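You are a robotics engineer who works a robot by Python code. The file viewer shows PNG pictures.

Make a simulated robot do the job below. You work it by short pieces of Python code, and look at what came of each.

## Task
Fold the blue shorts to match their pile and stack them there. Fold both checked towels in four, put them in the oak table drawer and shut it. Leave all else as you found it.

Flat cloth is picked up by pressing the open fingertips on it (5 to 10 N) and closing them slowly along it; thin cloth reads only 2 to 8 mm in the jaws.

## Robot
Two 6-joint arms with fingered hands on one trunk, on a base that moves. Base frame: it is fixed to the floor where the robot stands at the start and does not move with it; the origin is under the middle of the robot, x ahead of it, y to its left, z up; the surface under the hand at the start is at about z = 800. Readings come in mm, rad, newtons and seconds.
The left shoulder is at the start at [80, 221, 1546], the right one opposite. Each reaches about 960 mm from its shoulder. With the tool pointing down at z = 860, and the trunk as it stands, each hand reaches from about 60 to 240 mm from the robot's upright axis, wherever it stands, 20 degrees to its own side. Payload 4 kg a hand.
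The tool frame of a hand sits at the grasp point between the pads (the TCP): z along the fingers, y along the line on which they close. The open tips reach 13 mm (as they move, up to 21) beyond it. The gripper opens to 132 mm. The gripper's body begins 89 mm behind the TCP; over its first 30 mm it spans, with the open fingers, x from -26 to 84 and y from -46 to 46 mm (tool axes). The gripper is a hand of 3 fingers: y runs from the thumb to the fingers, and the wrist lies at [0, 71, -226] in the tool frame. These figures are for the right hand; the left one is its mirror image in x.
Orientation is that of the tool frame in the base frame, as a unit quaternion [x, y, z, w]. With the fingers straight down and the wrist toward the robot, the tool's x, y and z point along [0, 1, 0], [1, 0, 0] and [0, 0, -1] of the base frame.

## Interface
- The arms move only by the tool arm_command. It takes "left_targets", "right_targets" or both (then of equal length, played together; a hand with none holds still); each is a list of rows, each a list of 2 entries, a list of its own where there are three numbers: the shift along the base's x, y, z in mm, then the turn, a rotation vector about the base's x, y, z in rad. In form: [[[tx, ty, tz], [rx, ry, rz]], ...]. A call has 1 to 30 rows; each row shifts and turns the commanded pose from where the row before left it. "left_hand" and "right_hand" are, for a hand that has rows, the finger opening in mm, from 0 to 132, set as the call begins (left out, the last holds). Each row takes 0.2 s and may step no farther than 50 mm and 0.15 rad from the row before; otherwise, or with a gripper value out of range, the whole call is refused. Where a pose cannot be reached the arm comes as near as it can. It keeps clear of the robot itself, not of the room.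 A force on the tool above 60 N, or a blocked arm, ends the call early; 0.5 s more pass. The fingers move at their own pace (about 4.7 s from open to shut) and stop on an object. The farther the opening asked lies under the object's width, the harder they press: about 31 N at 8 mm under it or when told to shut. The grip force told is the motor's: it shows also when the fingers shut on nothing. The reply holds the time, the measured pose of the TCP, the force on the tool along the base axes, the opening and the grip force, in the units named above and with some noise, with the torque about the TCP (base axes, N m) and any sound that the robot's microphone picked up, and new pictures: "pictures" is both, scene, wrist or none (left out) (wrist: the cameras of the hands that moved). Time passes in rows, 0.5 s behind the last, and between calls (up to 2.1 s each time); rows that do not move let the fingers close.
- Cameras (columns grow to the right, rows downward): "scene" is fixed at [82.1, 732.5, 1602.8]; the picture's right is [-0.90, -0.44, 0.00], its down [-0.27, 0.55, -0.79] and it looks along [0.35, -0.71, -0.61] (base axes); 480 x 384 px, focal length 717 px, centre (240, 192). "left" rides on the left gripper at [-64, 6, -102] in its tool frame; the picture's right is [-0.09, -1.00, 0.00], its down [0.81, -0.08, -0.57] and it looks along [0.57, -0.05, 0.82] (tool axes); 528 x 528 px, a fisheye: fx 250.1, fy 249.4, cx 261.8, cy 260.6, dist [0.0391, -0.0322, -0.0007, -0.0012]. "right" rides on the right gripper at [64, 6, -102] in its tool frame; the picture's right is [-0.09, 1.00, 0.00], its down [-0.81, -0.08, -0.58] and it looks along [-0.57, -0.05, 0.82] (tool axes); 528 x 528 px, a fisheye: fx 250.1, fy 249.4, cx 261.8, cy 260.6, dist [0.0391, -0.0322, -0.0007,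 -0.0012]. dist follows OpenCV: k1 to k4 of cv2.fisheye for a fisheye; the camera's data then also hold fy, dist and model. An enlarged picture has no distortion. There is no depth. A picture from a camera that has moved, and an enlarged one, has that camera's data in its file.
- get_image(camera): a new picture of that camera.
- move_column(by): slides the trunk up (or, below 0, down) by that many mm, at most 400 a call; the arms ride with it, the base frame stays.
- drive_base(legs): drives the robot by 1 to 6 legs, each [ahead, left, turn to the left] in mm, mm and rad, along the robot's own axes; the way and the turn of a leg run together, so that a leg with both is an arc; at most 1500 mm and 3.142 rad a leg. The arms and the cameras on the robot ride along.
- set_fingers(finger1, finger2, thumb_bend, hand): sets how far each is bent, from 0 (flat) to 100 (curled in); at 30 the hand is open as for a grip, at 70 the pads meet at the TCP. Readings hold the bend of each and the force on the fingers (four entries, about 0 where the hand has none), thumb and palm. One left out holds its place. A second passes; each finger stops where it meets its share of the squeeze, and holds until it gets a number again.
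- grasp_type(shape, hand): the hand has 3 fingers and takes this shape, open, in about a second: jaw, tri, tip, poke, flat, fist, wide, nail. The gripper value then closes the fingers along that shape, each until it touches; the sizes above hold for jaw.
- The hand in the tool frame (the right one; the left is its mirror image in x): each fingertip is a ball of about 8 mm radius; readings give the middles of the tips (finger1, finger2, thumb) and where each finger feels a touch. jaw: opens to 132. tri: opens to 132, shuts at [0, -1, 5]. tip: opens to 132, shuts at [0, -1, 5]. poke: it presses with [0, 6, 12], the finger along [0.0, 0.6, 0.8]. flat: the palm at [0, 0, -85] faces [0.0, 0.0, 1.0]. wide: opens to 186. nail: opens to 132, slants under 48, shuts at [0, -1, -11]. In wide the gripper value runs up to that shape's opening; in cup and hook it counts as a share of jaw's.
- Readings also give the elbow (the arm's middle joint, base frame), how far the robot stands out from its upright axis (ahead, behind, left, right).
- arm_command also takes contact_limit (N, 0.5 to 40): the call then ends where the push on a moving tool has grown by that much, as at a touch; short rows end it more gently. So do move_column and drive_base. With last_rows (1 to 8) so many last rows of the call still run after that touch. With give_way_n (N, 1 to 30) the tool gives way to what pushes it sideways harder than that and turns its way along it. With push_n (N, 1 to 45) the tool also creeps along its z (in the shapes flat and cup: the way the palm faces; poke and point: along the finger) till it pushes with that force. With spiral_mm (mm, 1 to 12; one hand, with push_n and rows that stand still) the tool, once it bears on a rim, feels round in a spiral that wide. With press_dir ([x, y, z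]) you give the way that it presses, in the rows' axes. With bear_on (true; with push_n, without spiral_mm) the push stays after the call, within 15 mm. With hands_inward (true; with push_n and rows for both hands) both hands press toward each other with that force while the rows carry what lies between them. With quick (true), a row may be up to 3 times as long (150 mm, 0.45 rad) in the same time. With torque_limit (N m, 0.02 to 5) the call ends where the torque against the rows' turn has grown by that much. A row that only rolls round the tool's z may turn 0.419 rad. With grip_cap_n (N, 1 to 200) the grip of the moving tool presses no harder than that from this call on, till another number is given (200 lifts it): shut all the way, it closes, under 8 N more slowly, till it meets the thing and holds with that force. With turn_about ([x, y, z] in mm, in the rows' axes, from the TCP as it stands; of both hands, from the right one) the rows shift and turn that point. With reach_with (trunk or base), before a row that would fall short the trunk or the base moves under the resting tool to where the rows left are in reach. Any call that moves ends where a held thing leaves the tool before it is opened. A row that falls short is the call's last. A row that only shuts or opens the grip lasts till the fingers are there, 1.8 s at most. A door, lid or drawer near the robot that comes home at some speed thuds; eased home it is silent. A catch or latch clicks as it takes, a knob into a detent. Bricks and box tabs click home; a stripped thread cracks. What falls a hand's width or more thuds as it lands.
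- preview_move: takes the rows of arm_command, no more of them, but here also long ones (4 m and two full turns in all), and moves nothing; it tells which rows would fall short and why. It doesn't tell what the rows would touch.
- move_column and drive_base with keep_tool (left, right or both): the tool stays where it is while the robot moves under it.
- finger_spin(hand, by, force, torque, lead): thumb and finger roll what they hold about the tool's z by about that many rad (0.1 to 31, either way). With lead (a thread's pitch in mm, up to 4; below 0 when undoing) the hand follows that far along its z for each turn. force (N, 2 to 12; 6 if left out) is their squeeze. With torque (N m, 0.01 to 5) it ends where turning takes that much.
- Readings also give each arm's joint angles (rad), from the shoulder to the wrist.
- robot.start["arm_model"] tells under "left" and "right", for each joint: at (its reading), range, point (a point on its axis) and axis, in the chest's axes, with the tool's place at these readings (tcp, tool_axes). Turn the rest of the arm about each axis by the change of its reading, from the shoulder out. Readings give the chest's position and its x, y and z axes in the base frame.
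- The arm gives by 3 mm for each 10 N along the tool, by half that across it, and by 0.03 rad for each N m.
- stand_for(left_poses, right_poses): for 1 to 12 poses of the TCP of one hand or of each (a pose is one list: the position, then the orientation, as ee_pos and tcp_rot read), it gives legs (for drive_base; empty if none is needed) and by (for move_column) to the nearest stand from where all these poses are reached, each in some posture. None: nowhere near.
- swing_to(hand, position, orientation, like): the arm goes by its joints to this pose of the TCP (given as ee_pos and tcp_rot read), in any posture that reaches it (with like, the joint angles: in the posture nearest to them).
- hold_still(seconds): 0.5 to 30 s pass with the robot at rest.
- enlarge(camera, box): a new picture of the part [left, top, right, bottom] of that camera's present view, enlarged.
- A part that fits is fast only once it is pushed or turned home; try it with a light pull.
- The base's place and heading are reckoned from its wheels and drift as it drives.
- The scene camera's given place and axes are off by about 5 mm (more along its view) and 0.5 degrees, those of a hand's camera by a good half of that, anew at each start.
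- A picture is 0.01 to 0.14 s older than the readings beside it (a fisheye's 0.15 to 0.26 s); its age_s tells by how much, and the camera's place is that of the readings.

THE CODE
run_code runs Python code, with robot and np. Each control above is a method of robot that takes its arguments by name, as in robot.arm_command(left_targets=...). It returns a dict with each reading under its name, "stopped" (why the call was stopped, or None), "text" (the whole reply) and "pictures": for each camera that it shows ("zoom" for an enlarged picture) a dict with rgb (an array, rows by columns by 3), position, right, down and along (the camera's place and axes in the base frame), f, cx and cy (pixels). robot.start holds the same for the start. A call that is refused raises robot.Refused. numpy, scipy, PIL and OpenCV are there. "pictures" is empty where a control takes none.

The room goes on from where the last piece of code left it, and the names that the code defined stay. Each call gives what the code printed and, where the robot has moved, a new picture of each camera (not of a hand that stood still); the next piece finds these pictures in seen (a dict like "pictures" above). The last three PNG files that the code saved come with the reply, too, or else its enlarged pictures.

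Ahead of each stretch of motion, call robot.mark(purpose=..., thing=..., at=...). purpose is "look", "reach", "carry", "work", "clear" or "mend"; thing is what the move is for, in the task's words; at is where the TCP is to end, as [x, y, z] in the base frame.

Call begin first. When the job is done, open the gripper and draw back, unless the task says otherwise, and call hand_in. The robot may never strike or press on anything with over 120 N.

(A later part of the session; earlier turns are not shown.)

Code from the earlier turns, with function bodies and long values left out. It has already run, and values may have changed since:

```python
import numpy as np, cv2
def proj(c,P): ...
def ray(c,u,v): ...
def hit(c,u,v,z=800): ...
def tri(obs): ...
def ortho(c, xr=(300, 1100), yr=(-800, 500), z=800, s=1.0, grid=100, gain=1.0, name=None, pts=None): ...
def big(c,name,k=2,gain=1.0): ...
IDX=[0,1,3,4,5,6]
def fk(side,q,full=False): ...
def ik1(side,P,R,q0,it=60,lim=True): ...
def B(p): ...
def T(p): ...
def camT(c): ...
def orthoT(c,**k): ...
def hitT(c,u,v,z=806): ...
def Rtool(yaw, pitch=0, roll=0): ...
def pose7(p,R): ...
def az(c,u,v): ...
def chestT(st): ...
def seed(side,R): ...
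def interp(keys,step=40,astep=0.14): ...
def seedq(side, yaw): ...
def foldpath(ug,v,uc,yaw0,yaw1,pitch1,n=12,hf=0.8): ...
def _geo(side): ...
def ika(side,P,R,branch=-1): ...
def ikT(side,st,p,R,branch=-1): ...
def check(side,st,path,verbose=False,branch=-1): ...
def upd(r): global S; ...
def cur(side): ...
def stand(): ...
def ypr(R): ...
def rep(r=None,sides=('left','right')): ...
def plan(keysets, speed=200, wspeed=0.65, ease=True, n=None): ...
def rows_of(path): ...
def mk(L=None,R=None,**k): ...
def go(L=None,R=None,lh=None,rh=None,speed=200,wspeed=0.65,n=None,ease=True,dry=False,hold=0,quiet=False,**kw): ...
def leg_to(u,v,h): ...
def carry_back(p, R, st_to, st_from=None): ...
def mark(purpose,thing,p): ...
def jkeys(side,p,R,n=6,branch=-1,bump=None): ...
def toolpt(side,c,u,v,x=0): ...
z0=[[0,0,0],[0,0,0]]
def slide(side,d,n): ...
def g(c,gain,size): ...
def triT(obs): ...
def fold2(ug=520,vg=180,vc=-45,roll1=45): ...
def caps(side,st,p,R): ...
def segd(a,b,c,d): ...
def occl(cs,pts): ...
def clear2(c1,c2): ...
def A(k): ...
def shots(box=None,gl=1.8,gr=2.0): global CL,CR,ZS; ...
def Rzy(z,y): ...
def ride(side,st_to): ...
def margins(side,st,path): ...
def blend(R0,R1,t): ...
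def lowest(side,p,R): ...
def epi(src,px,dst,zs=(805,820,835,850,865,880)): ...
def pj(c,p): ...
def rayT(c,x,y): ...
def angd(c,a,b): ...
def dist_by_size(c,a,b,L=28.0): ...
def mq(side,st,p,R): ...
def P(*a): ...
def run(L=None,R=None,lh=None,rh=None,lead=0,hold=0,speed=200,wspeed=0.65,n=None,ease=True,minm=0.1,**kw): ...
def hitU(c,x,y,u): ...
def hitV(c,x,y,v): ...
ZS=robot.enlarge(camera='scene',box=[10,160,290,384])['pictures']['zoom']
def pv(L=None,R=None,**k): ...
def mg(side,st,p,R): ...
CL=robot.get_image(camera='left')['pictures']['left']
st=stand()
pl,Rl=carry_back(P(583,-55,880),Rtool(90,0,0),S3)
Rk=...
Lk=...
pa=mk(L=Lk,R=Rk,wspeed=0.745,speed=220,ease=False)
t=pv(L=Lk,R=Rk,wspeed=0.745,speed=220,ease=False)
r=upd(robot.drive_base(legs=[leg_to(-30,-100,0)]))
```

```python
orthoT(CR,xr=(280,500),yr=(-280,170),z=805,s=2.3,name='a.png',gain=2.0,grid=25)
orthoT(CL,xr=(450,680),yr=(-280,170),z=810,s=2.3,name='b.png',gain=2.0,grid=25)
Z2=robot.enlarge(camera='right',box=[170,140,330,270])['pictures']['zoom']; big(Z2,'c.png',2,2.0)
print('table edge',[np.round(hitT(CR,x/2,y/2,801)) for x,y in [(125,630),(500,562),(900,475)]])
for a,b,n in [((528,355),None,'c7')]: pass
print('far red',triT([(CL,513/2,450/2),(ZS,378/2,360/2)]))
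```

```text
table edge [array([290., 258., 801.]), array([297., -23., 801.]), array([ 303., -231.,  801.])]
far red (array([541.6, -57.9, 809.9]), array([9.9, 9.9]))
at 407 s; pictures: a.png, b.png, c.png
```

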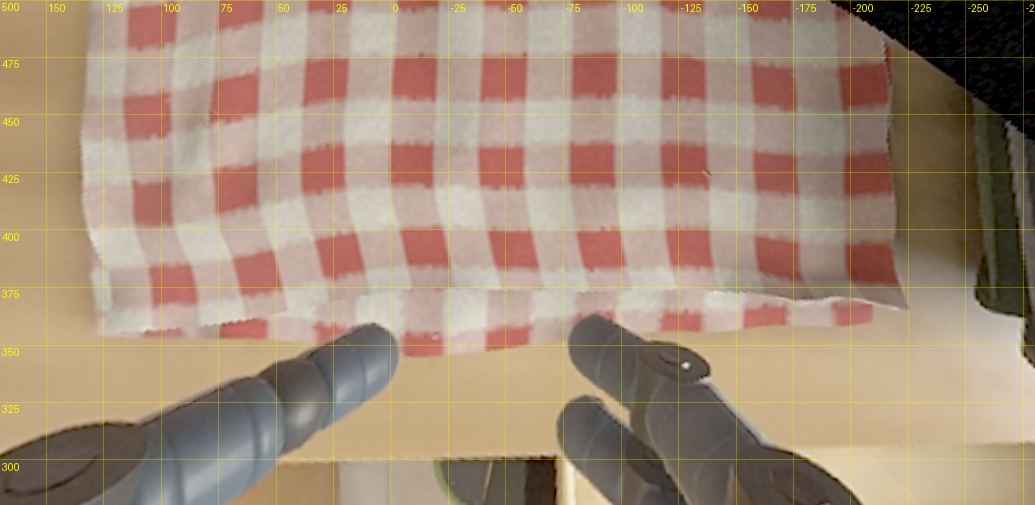

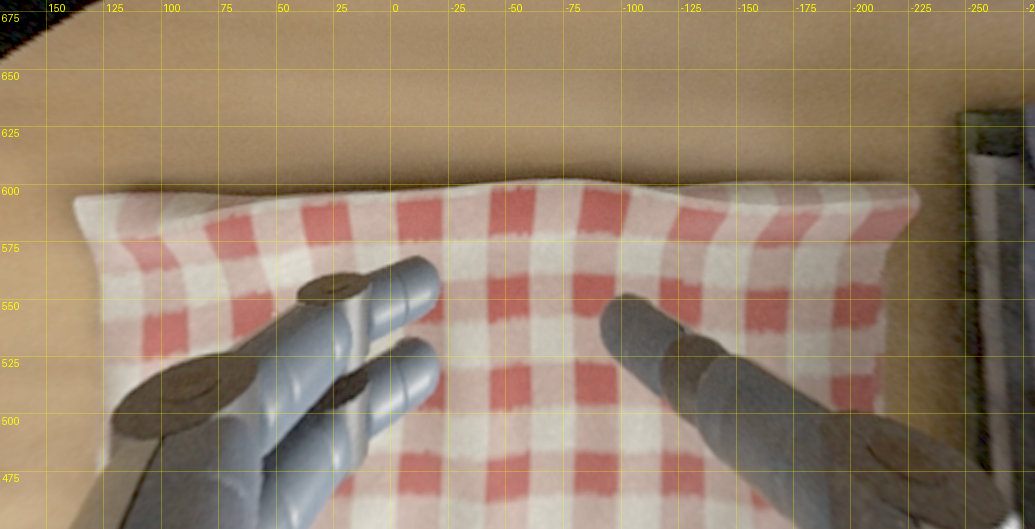

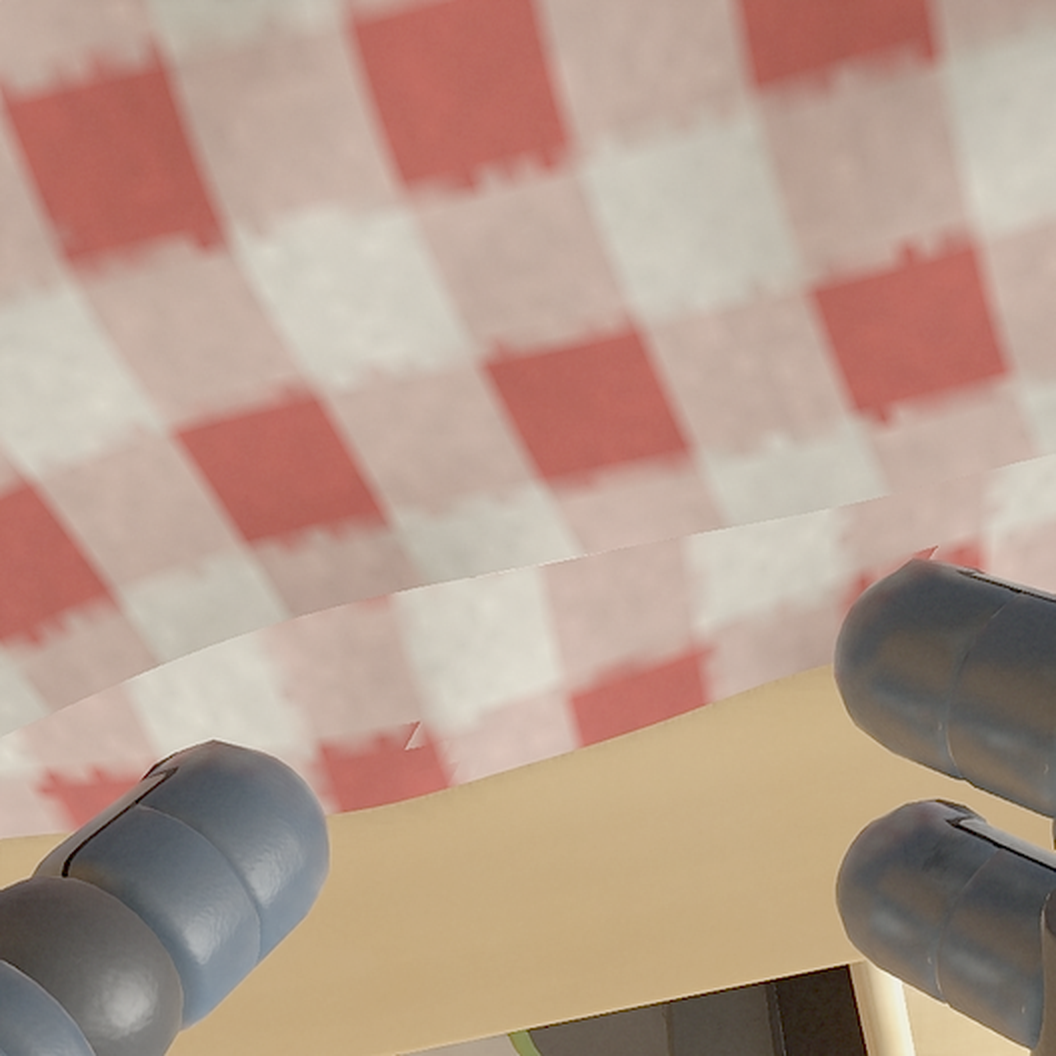

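```python
mark('reach','red checked towel',[370,-42,816])
r=run(L=[(P(585,-43,821),Rtool(90,0,0))],R=[(P(370,-41.5,819),Rtool(-93,0,0))],speed=100)
r=upd(robot.arm_command(left_targets=[z0]*4,right_targets=[z0]*4,push_n=6)); rep(r)
r=upd(robot.arm_command(left_targets=[z0]*9,right_targets=[z0]*9,left_hand=0,right_hand=0,push_n=6)); rep(r)
shots([70,160,350,384],2.0,2.2)
Y=robot.enlarge(camera='left',box=[170,140,360,330])['pictures']['zoom']; big(Y,'a.png',2,2.0)
Y=robot.enlarge(camera='right',box=[170,150,360,340])['pictures']['zoom']; big(Y,'b.png',2,2.0)
```

```text
plan left 5 D 649..691 margin 0.58 (j5@0) jump 0.09 elz 1151 elu 239..268 elv 83..84
plan right 5 D 524..572 margin 0.74 (j5@0) jump 0.05 elz 1099 elu 76..82 elv -304..-299
  | left joints allow a turn about the tool's z of: [0.524, -1.047]
  | right joints allow a turn about the tool's z of: [0.698, -1.571]
left [586.2 -42.7 819.9] [90.1 -0.  -0.1] F [-0.8  0.5 -0.8] gap 42.5 grip 0.1 ff [0.0, 0.0, 0.1, 0.1, 0.1, 0.0] q [-0.18  0.51  0.82  0.72 -1.27  1.54]
right [370.8 -42.3 818.6] [-93.2  -0.3  -0.3] F [ 0.3 -0.7  0.8] gap 43.2 grip 0.1 ff [0.0, 0.1, 0.0, 0.0, 0.1, 0.0] q [-0.59 -0.01  1.53  0.6  -1.14  2.07]
stand [ -28.3  -98.     0.2 1474.7] t 408.9
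  | left joints allow a turn about the tool's z of: [0.349, -1.047]
  | right joints allow a turn about the tool's z of: [0.698, -1.571]
left [586.9 -43.1 814.5] [90.3  0.1  0.2] F [-2.5  0.9  9.1] gap 43.5 grip 0.0 ff [0.0, 0.0, 0.1, 0.1, 0.0, 0.1] q [-0.18  0.53  0.76  0.73 -1.24  1.52]
right [370.6 -41.8 815.4] [-93.2  -0.1  -0.2] F [-0.3 -1.   6.2] gap 43.9 grip 0.0 ff [0.1, 0.0, 0.0, 0.0, 0.0, 0.0] q [-0.59 -0.    1.52  0.6  -1.13  2.06]
stand [ -28.3  -98.     0.2 1474.9] t 410.2
  | left joints allow a turn about the tool's z of: [0.349, -1.047]
  | right joints allow a turn about the tool's z of: [0.698, -1.571]
left [587.5 -43.  815. ] [90.   0.2 -0.1] F [-0.8  1.5  6.9] gap 2.4 grip 31.3 ff [0.1, 0.0, 0.1, 0.0, 0.1, 0.0] q [-0.18  0.53  0.77  0.73 -1.25  1.52]
right [372.  -41.3 815.7] [-93.2   0.    0. ] F [ 1.1 -0.9  5.6] gap 0.0 grip 30.9 ff [0.1, 0.0, 0.0, 0.0, 0.0, 0.1] q [-0.58 -0.    1.52  0.61 -1.13  2.06]
stand [ -28.3  -98.     0.2 1474.8] t 414.6
at 415 s; pictures: scene, right, left, c.png, a.png, b.png
```

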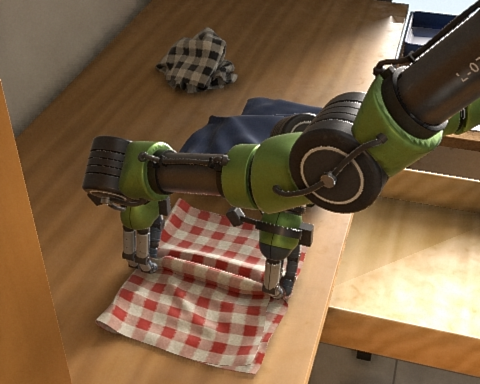

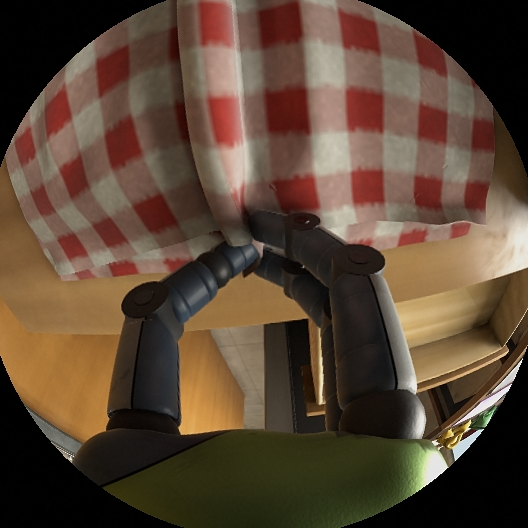

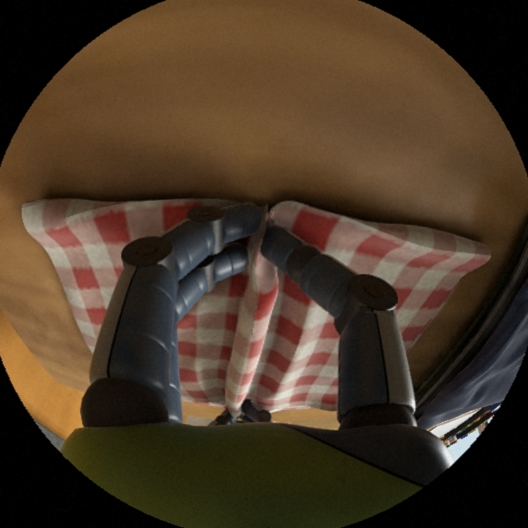

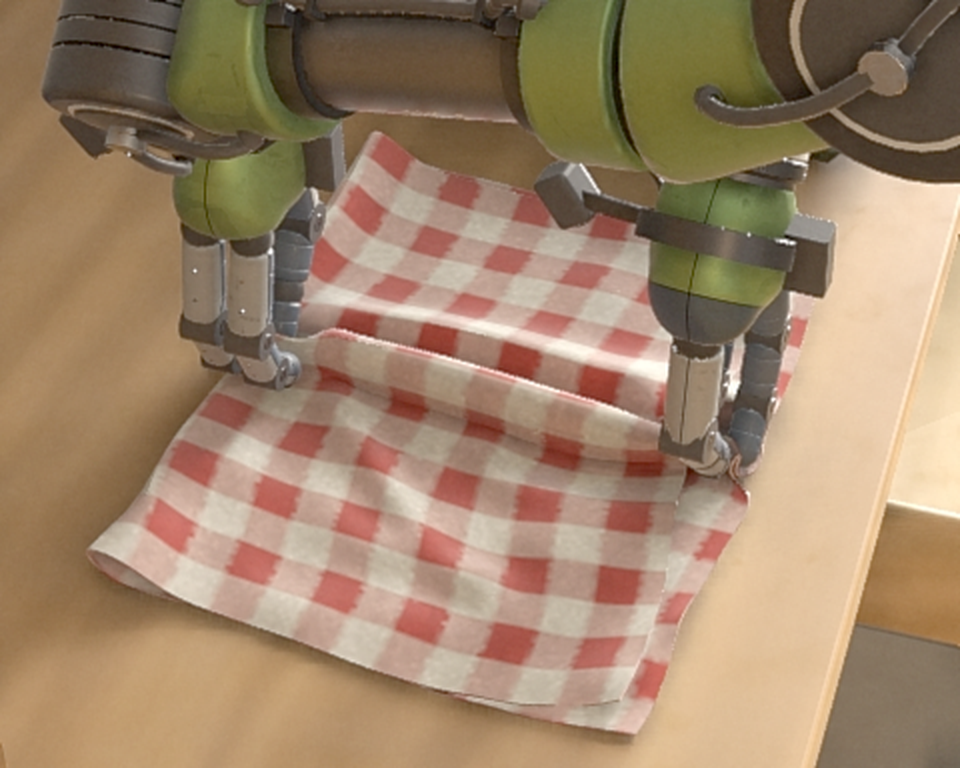

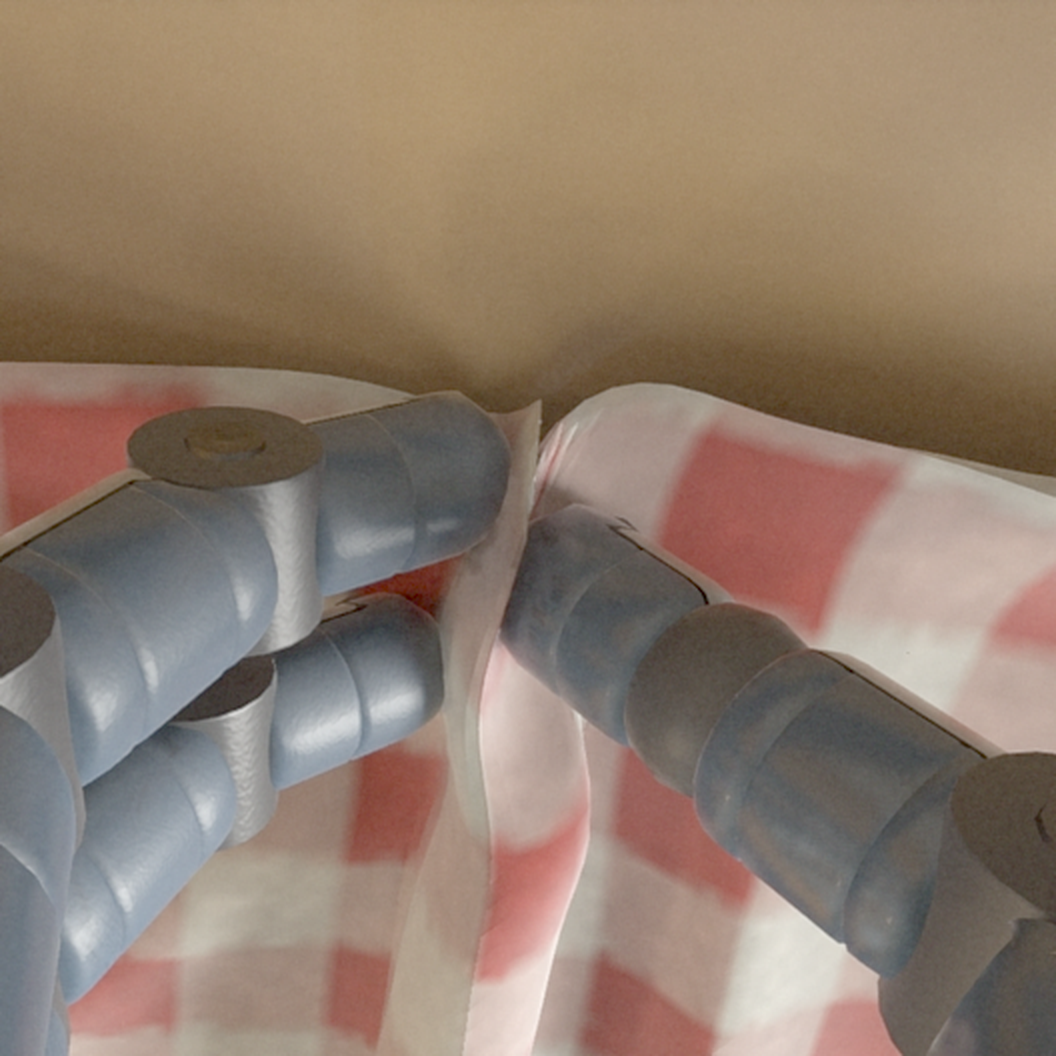

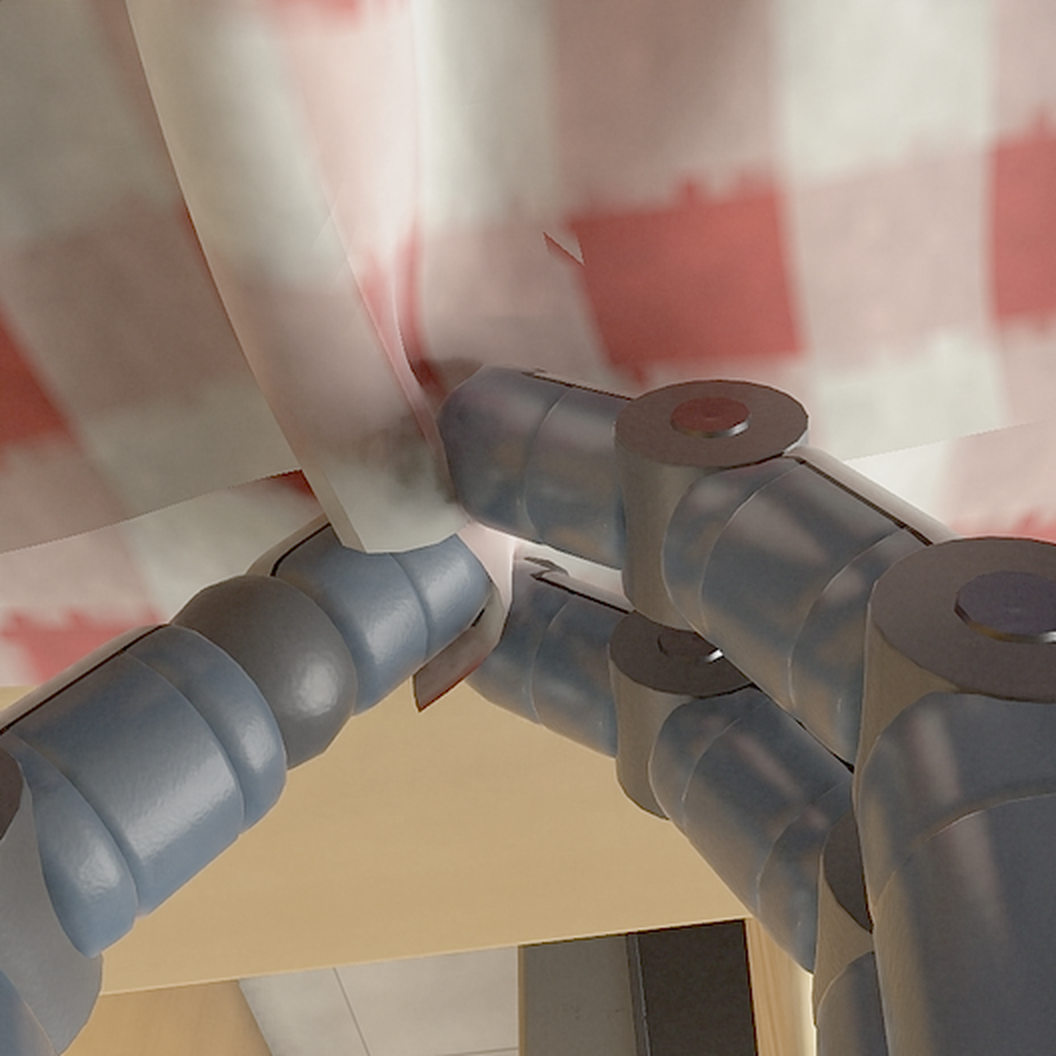

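```python
st=stand(); l0=cur('left'); r0=cur('right')
RLc2=Rtool(90,6,0); RRc2=Rtool(-88,4,0)
Lk=[(P(588,-43,900),l0[1]),(P(580,-44,975),Rtool(90,2,0)),(P(520,-46,992),Rtool(90,4,0)),(P(448,-48,992),RLc2)]
Rk=[(P(372,-41,900),r0[1]),(P(364,-42,975),Rtool(-92,1,0)),(P(304,-45,992),Rtool(-90,2,0)),(P(232,-48,992),RRc2)]
pa=mk(L=Lk,R=Rk,speed=130)
for s in pa: print(s,len(pa[s]),check(s,st,pa[s]))
print([round(clear2(caps('left',st,*a),caps('right',st,*b))) for a,b in zip(pa['left'],pa['right'])]); print(pv(L=Lk,R=Rk,speed=130))
```

```text
left 14 D 465..696 margin 0.32 (j5@11) jump 0.13 elz 1103 elu 110..274 elv 82..105
right 14 D 367..575 margin 0.28 (j3@13) jump 0.08 elz 1098 elu 10..84 elv -368..-297
[82, 76, 66, 56, 48, 36, 26, 20, 16, 15, 17, 19, 22, 24]
['every row is in reach']
at 415 s; pictures: scene
```

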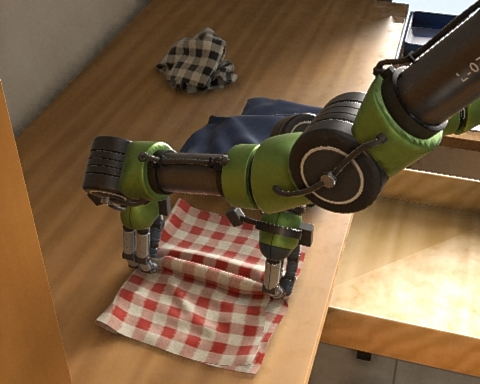

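```python
RLc2=Rtool(90,6,-10); RRc2=Rtool(-86,4,8)
Lk=[(P(588,-43,900),Rtool(90,1,-4)),(P(580,-44,975),Rtool(90,2,-8)),(P(520,-46,992),Rtool(90,4,-10)),(P(448,-48,992),RLc2)]
Rk=[(P(372,-41,900),Rtool(-92,0,3)),(P(364,-42,975),Rtool(-90,1,6)),(P(304,-45,992),Rtool(-88,2,8)),(P(232,-48,992),RRc2)]
pa=mk(L=Lk,R=Rk,speed=130)
print([round(clear2(caps('left',st,*a),caps('right',st,*b))) for a,b in zip(pa['left'],pa['right'])]); t=pv(L=Lk,R=Rk,speed=130); assert t==['every row is in reach'],t
mark('work','red checked towel',[232,-48,992])
r=run(L=Lk,R=Rk,speed=130)
shots([130,100,480,384],2.0,2.2)
```

```text
[82, 78, 70, 64, 57, 52, 48, 48, 49, 53, 56, 58, 60, 61]
plan left 13 D 468..696 margin 0.36 (j5@10) jump 0.13 elz 1101 elu 99..274 elv 82..113
plan right 13 D 361..575 margin 0.26 (j3@13) jump 0.08 elz 1098 elu -12..84 elv -383..-298
  | left joints allow a turn about the tool's z of: [0.524, -1.047]
  | right joints allow a turn about the tool's z of: [0.524, -0.873]
left [446.1 -47.8 989.6] [89.9  5.6 -9.8] F [-0.8 -0.4 -0.9] gap 2.0 grip 31.5 ff [0.0, 0.1, 0.0, 0.0, 0.0, 0.0] q [-0.17  0.02  1.95  0.84 -1.64  1.92]
right [231.6 -49.2 990.7] [-85.8   4.    8.1] F [-0.7  0.3  0.4] gap 0.0 grip 30.5 ff [0.1, 0.0, 0.0, 0.0, 0.0, 0.0] q [-0.79 -0.35  2.31  0.56 -1.33  2.31]
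stand [ -28.3  -98.     0.2 1474.7] t 417.7
at 419 s; pictures: scene, right, left, a.png, b.png, c.png
```

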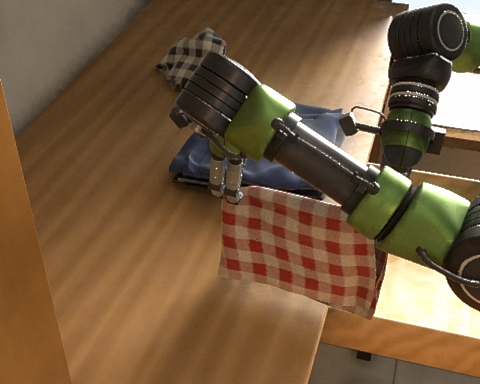

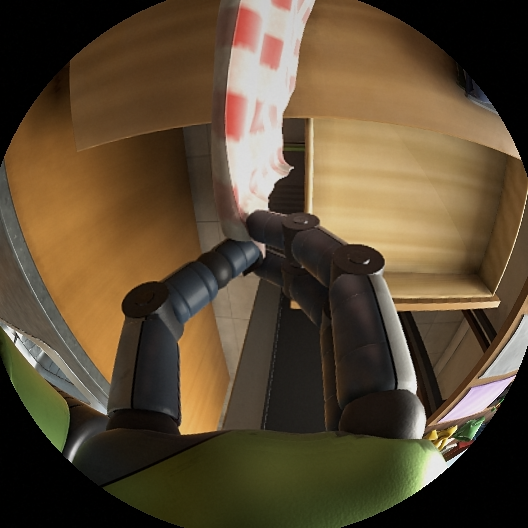

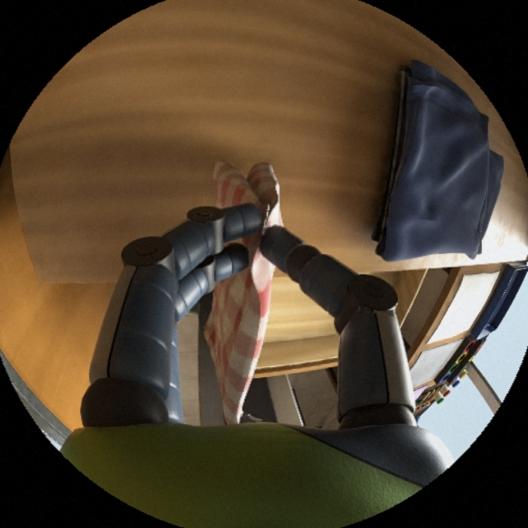

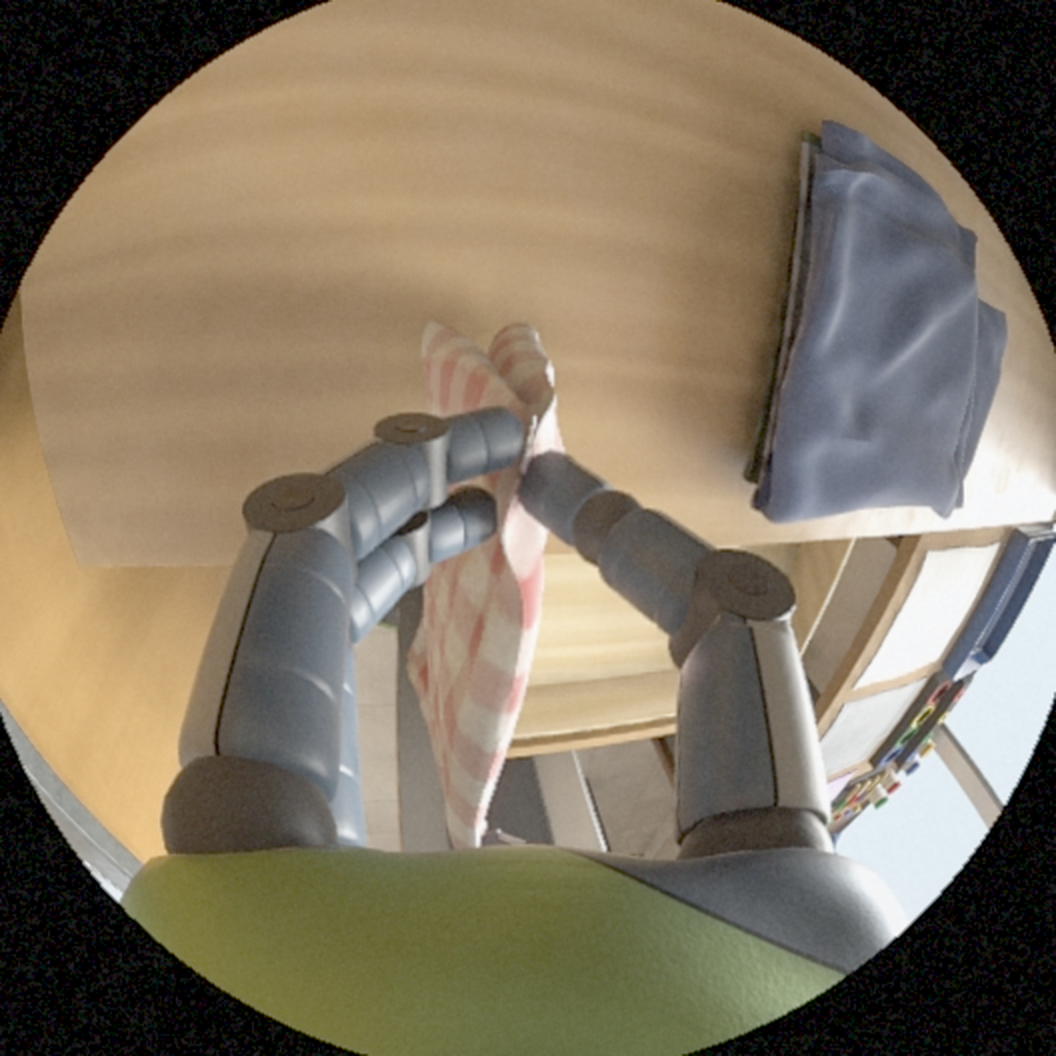

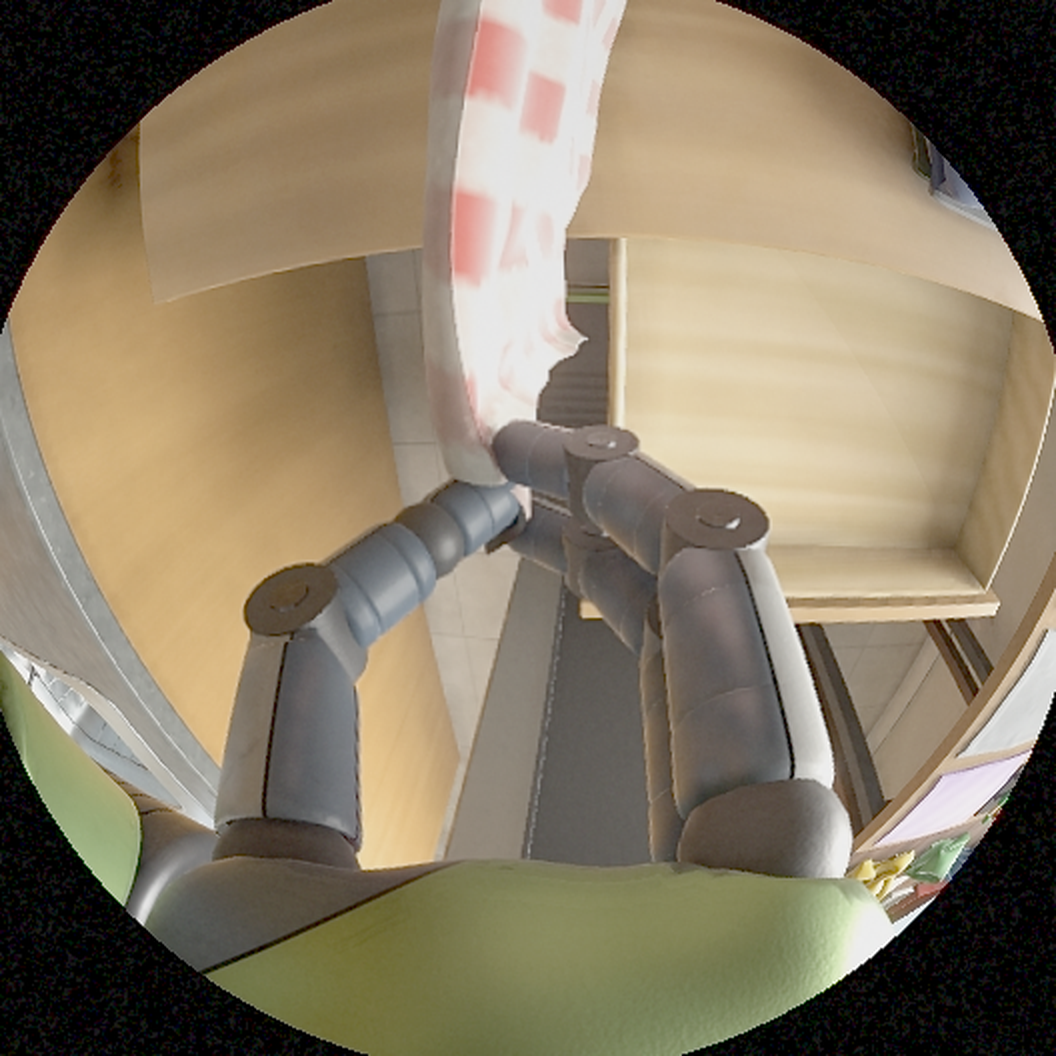

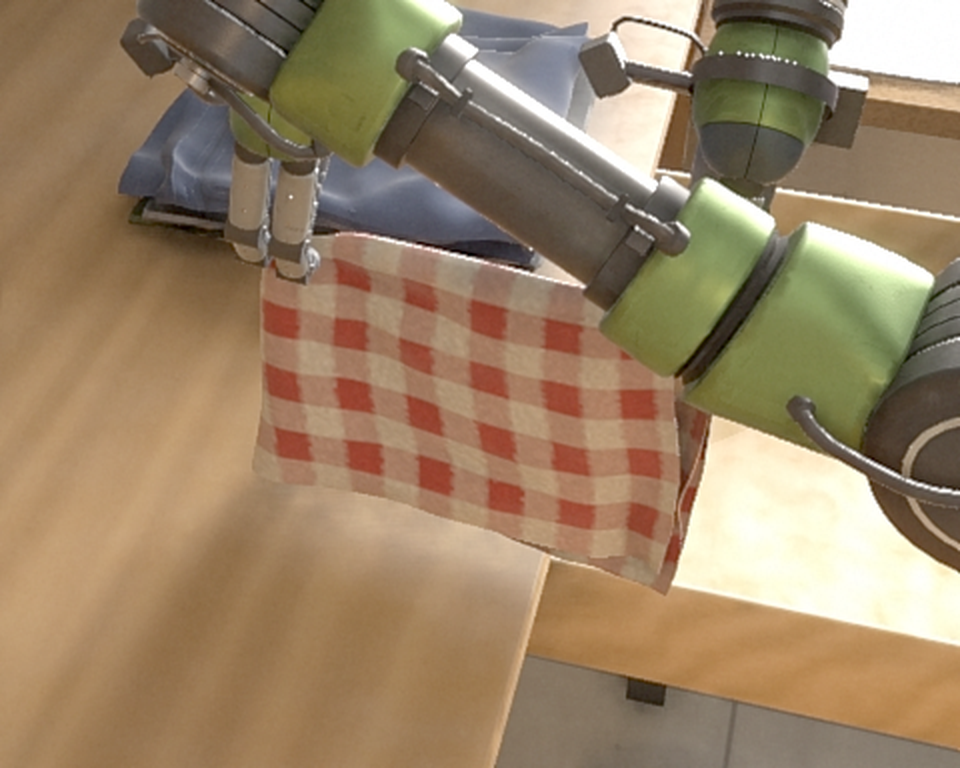

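```python
print('before: floor',[np.round(hitT(CR,x/2,y/2,679)) for x,y in [(958,548),(1008,330)]],'top',[np.round(hitT(CR,x/2,y/2,757)) for x,y in [(988,592),(625,240),(622,425),(800,597)]],'edge',np.round(hitT(CR,600/2,237/2,801)))
mark('carry','red checked towel',[55,-240,990])
r=upd(robot.drive_base(legs=[leg_to(-200,-290,0)])); rep(r)
shots([130,100,480,384],2.0,2.2)
```

```text
before: floor [array([  32., -501.,  679.]), array([ 285., -481.,  679.])] top [array([  28., -498.,  757.]), array([294., -81., 757.]), array([166., -84., 757.]), array([  19., -259.,  757.])] edge [295. -65. 801.]
left [ 274.7 -240.3  988.4] [89.8  5.4 -9.9] F [-0.9 -0.1 -0.6] gap 2.0 grip 31.2 ff [0.1, 0.1, 0.1, 0.0, 0.0, 0.0] q [-0.17  0.02  1.95  0.84 -1.64  1.92]
right [  59.5 -240.5  989.3] [-86.    3.8   8. ] F [ 0.  -1.1  0.8] gap 0.0 grip 30.6 ff [0.0, 0.1, 0.1, 0.1, 0.0, 0.0] q [-0.79 -0.35  2.31  0.56 -1.32  2.31]
stand [-199.  -292.9    0.  1474.7] t 421.2
at 422 s; pictures: scene, right, left, a.png, b.png, c.png
```

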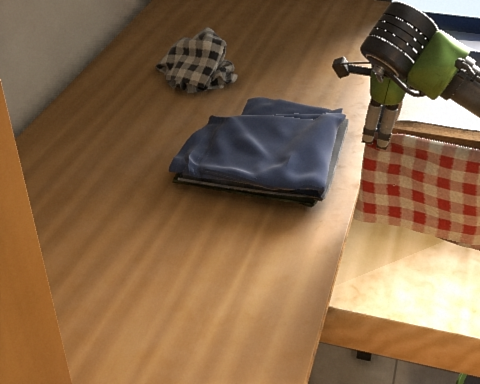

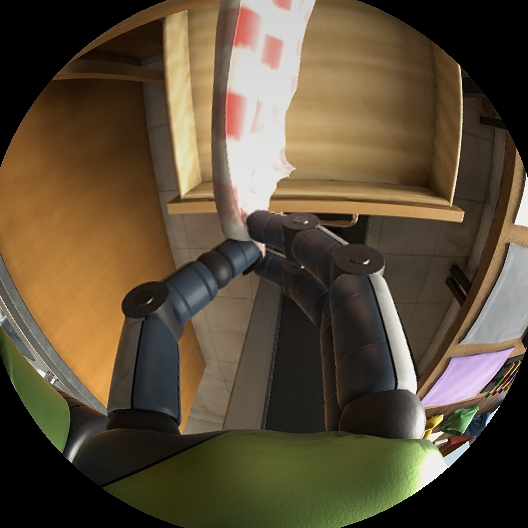

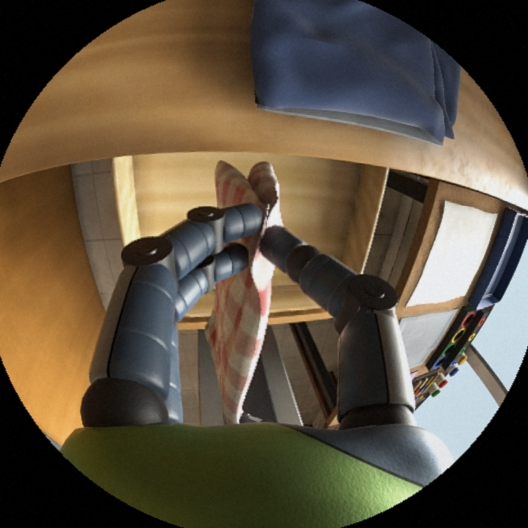

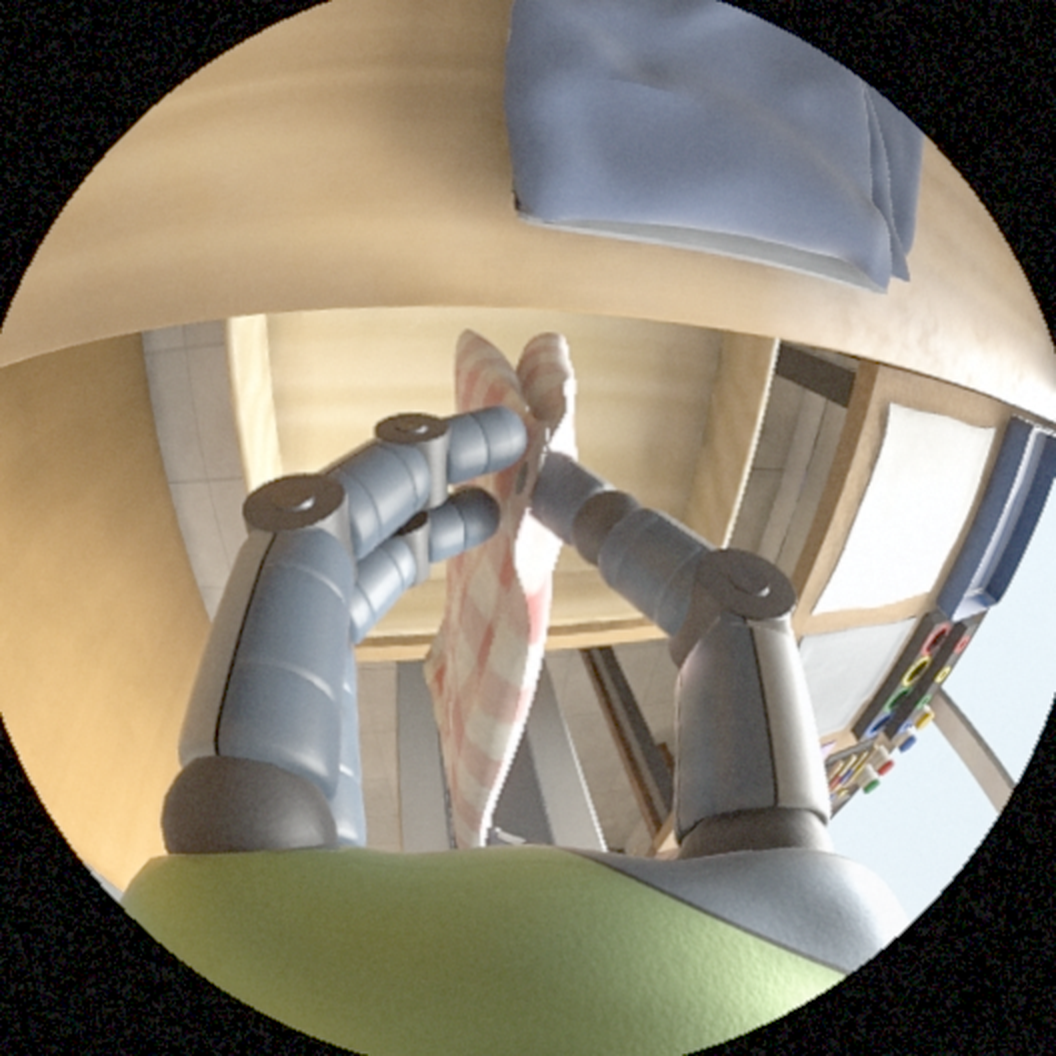

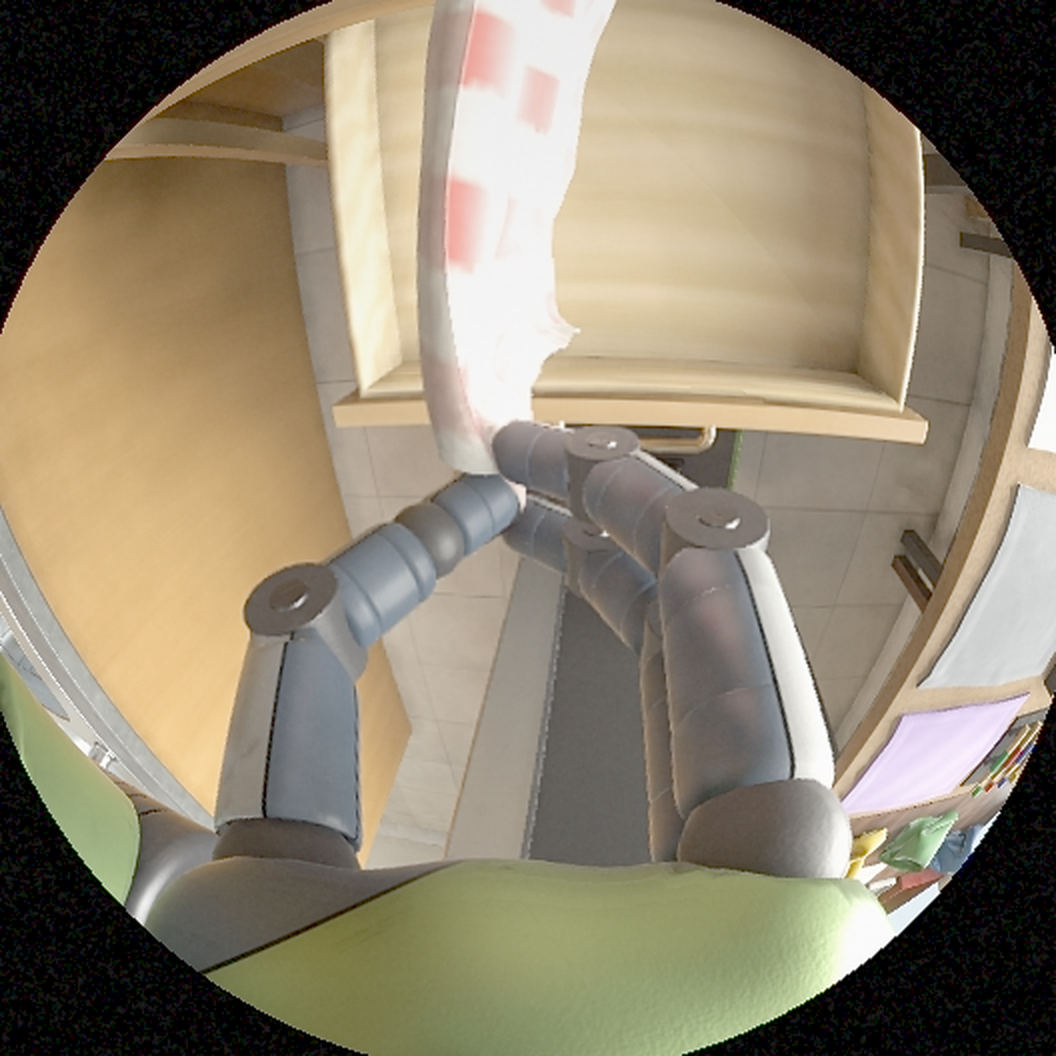

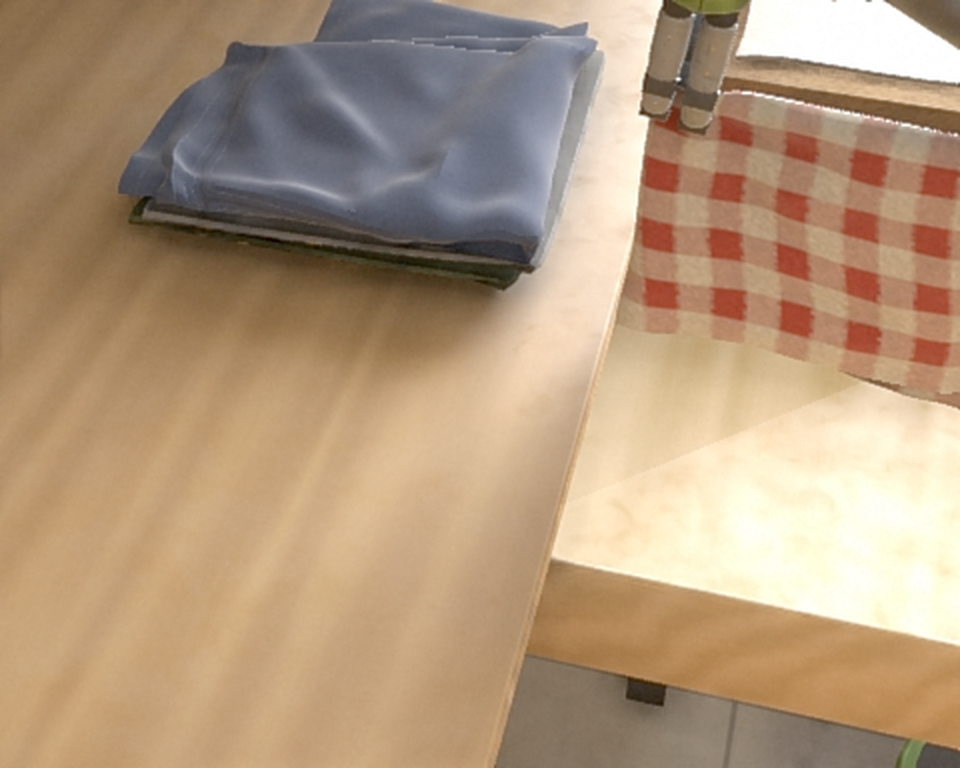

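```python
print('R floor',[np.round(hitT(CR,x/2,y/2,679)) for x,y in [(857,373),(868,200),(402,362),(376,30),(650,358)]])
print('R top',[np.round(hitT(CR,x/2,y/2,757)) for x,y in [(900,405),(918,160),(364,392),(331,40),(650,391)]])
print('R panel',[np.round(hitT(CR,x/2,y/2,768)) for x,y in [(926,443),(335,426)]])
print('L floor',[np.round(hitT(CL,x/2,y/2,679)) for x,y in [(722,335),(690,500),(267,316),(580,573)]])
print('L top',[np.round(hitT(CL,x/2,y/2,757)) for x,y in [(774,342),(728,545),(230,320)]])
print('L edge',[np.round(hitT(CL,x/2,y/2,801)) for x,y in [(150,331),(450,306),(700,327),(850,357)]])
print('towel far corners',[np.round(hitT(CL,x/2,y/2,828)) for x,y in [(467,330),(555,335)]],'near corner',np.round(hitT(CR,578/2,332/2,828)))
print(triT([(CL,467/2,330/2),(ZS,617/2,325/2)]))
```

```text
R floor [array([  31., -491.,  679.]), array([ 185., -484.,  679.]), array([ 19., -87., 679.]), array([334., -80., 679.]), array([  25., -302.,  679.])]
R top [array([  28., -492.,  757.]), array([ 217., -486.,  757.]), array([ 15., -86., 757.]), array([295., -78., 757.]), array([  18., -295.,  757.])]
R panel [array([   4., -519.,  768.]), array([ -8., -62., 768.])]
L floor [array([ 282., -487.,  679.]), array([ 105., -494.,  679.]), array([277., -86., 679.]), array([  15., -384.,  679.])]
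L top [array([ 292., -488.,  757.]), array([  98., -499.,  757.]), array([285., -84., 757.])]
L edge [array([289., -45., 801.]), array([ 295., -232.,  801.]), array([ 297., -391.,  801.]), array([ 298., -534.,  801.])]
towel far corners [array([ 285., -240.,  828.]), array([ 285., -288.,  828.])] near corner [  70. -248.  828.]
(array([ 286.6, -239.5,  826.8]), array([1.6, 1.6]))
at 422 s; pictures: none, as the robot has not moved
```

```python
st=stand()
keys=[(-212,915,52,18,-10,4,6,-84),(-190,852,52,25,-10,2,2,-82),(-212,826,52,27,-11,1,0,-81),(-300,768,53,28,-13,0,-6,-80),(-375,722,57,28,-15,0,-13,-80),(-412,705,60,28,-16,0,-16,-80)]
Lk=[(P(un+214,v+5,z),Rtool(90,pl_,rl_)) for v,z,un,pl_,rl_,pr_,rr_,yr_ in keys]
Rk=[(P(un,v,z),Rtool(yr_,pr_,rr_)) for v,z,un,pl_,rl_,pr_,rr_,yr_ in keys]
pa=mk(L=Lk,R=Rk,speed=130)
for s in pa: print(s,len(pa[s]),check(s,st,pa[s]),margins(s,st,pa[s]))
print([round(clear2(caps('left',st,*a),caps('right',st,*b))) for a,b in zip(pa['left'],pa['right'])]); print(pv(L=Lk,R=Rk,speed=130))
print(np.round([ikT('left',st,*a)[0][IDX] for a in pa['left']],2))
```

```text
left 19 D 468..696 margin 0.36 (j5@0) jump 0.17 elz 1097 elu -168..-33 elv -136..-66 (np.float64(0.3615629947181467), np.float64(0.16587749111303673), np.float64(0.4636951621168303))
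right 19 D 364..575 margin 0.27 (j3@0) jump 0.09 elz 1100 elu -196..-143 elv -580..-548 (np.float64(0.2691099989858863), np.float64(0.09328084250566948), np.float64(1.0702354777599152))
[60, 58, 54, 52, 49, 43, 35, 28, 23, 22, 21, 20, 18, 18, 17, 17, 16, 16, 16]
['every row is in reach']
[[-0.16  0.03  1.94  0.84 -1.65  1.91]
 [-0.15 -0.01  1.94  0.84 -1.61  1.86]
 [-0.12 -0.07  1.94  0.83 -1.53  1.75]
 [-0.1  -0.13  1.92  0.84 -1.44  1.64]
 [-0.08 -0.18  1.89  0.86 -1.35  1.52]
 [-0.05 -0.2   1.83  0.88 -1.29  1.41]
 [-0.03 -0.22  1.77  0.92 -1.22  1.29]
 [-0.03 -0.23  1.7   0.96 -1.15  1.21]
 [-0.1  -0.23  1.64  0.99 -1.05  1.17]
 [-0.16 -0.21  1.57  1.02 -0.97  1.15]
 [-0.22 -0.19  1.51  1.05 -0.89  1.14]
 [-0.29 -0.16  1.44  1.08 -0.81  1.12]
 [-0.35 -0.13  1.36  1.13 -0.74  1.1 ]
 [-0.41 -0.09  1.28  1.19 -0.67  1.06]
 [-0.46 -0.04  1.18  1.26 -0.61  1.  ]
 [-0.51  0.01  1.08  1.36 -0.55  0.92]
 [-0.56  0.07  0.96  1.49 -0.51  0.8 ]
 [-0.61  0.14  0.82  1.66 -0.47  0.65]
 [-0.63  0.19  0.74  1.76 -0.46  0.56]]
at 424 s; pictures: scene
```

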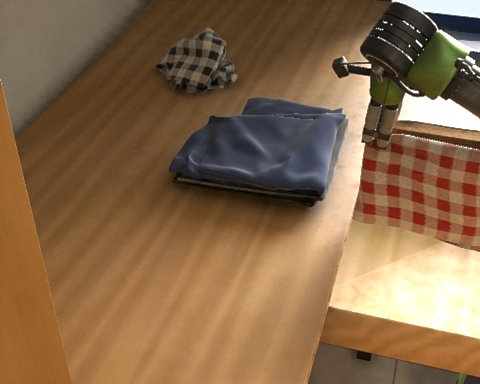

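```python
mark('carry','red checked towel',[60,-412,705])
r=run(L=Lk[:2],R=Rk[:2],speed=130)
shots([290,140,480,384],1.6,1.6)
```

```text
plan left 7 D 468..522 margin 0.36 (j5@0) jump 0.12 elz 1098 elu -168..-72 elv -80..-71
plan right 7 D 364..500 margin 0.27 (j3@0) jump 0.09 elz 1100 elu -182..-144 elv -580..-549
  | left joints allow a turn about the tool's z of: [2.967, -1.047]
  | right joints allow a turn about the tool's z of: [0.524, -1.396]
left [ 262.9 -186.8  853.4] [90.1 25.5 -9.6] F [-2.1  0.4 -0.1] gap 2.0 grip 31.1 ff [0.0, 0.0, 0.0, 0.1, 0.0, 0.1] q [-0.04 -0.24  1.75  0.93 -1.17  1.25]
right [  49.2 -192.1  853. ] [-82.1   2.2   2.4] F [ 1.2 -0.9  0.1] gap 0.0 grip 30.2 ff [0.0, 0.0, 0.0, 0.1, 0.0, 0.1] q [-0.96 -0.22  1.83  0.52 -1.06  2.25]
stand [-202.2 -296.3   -0.2 1474.7] t 425.8
at 427 s; pictures: scene, right, left, a.png, b.png, c.png
```

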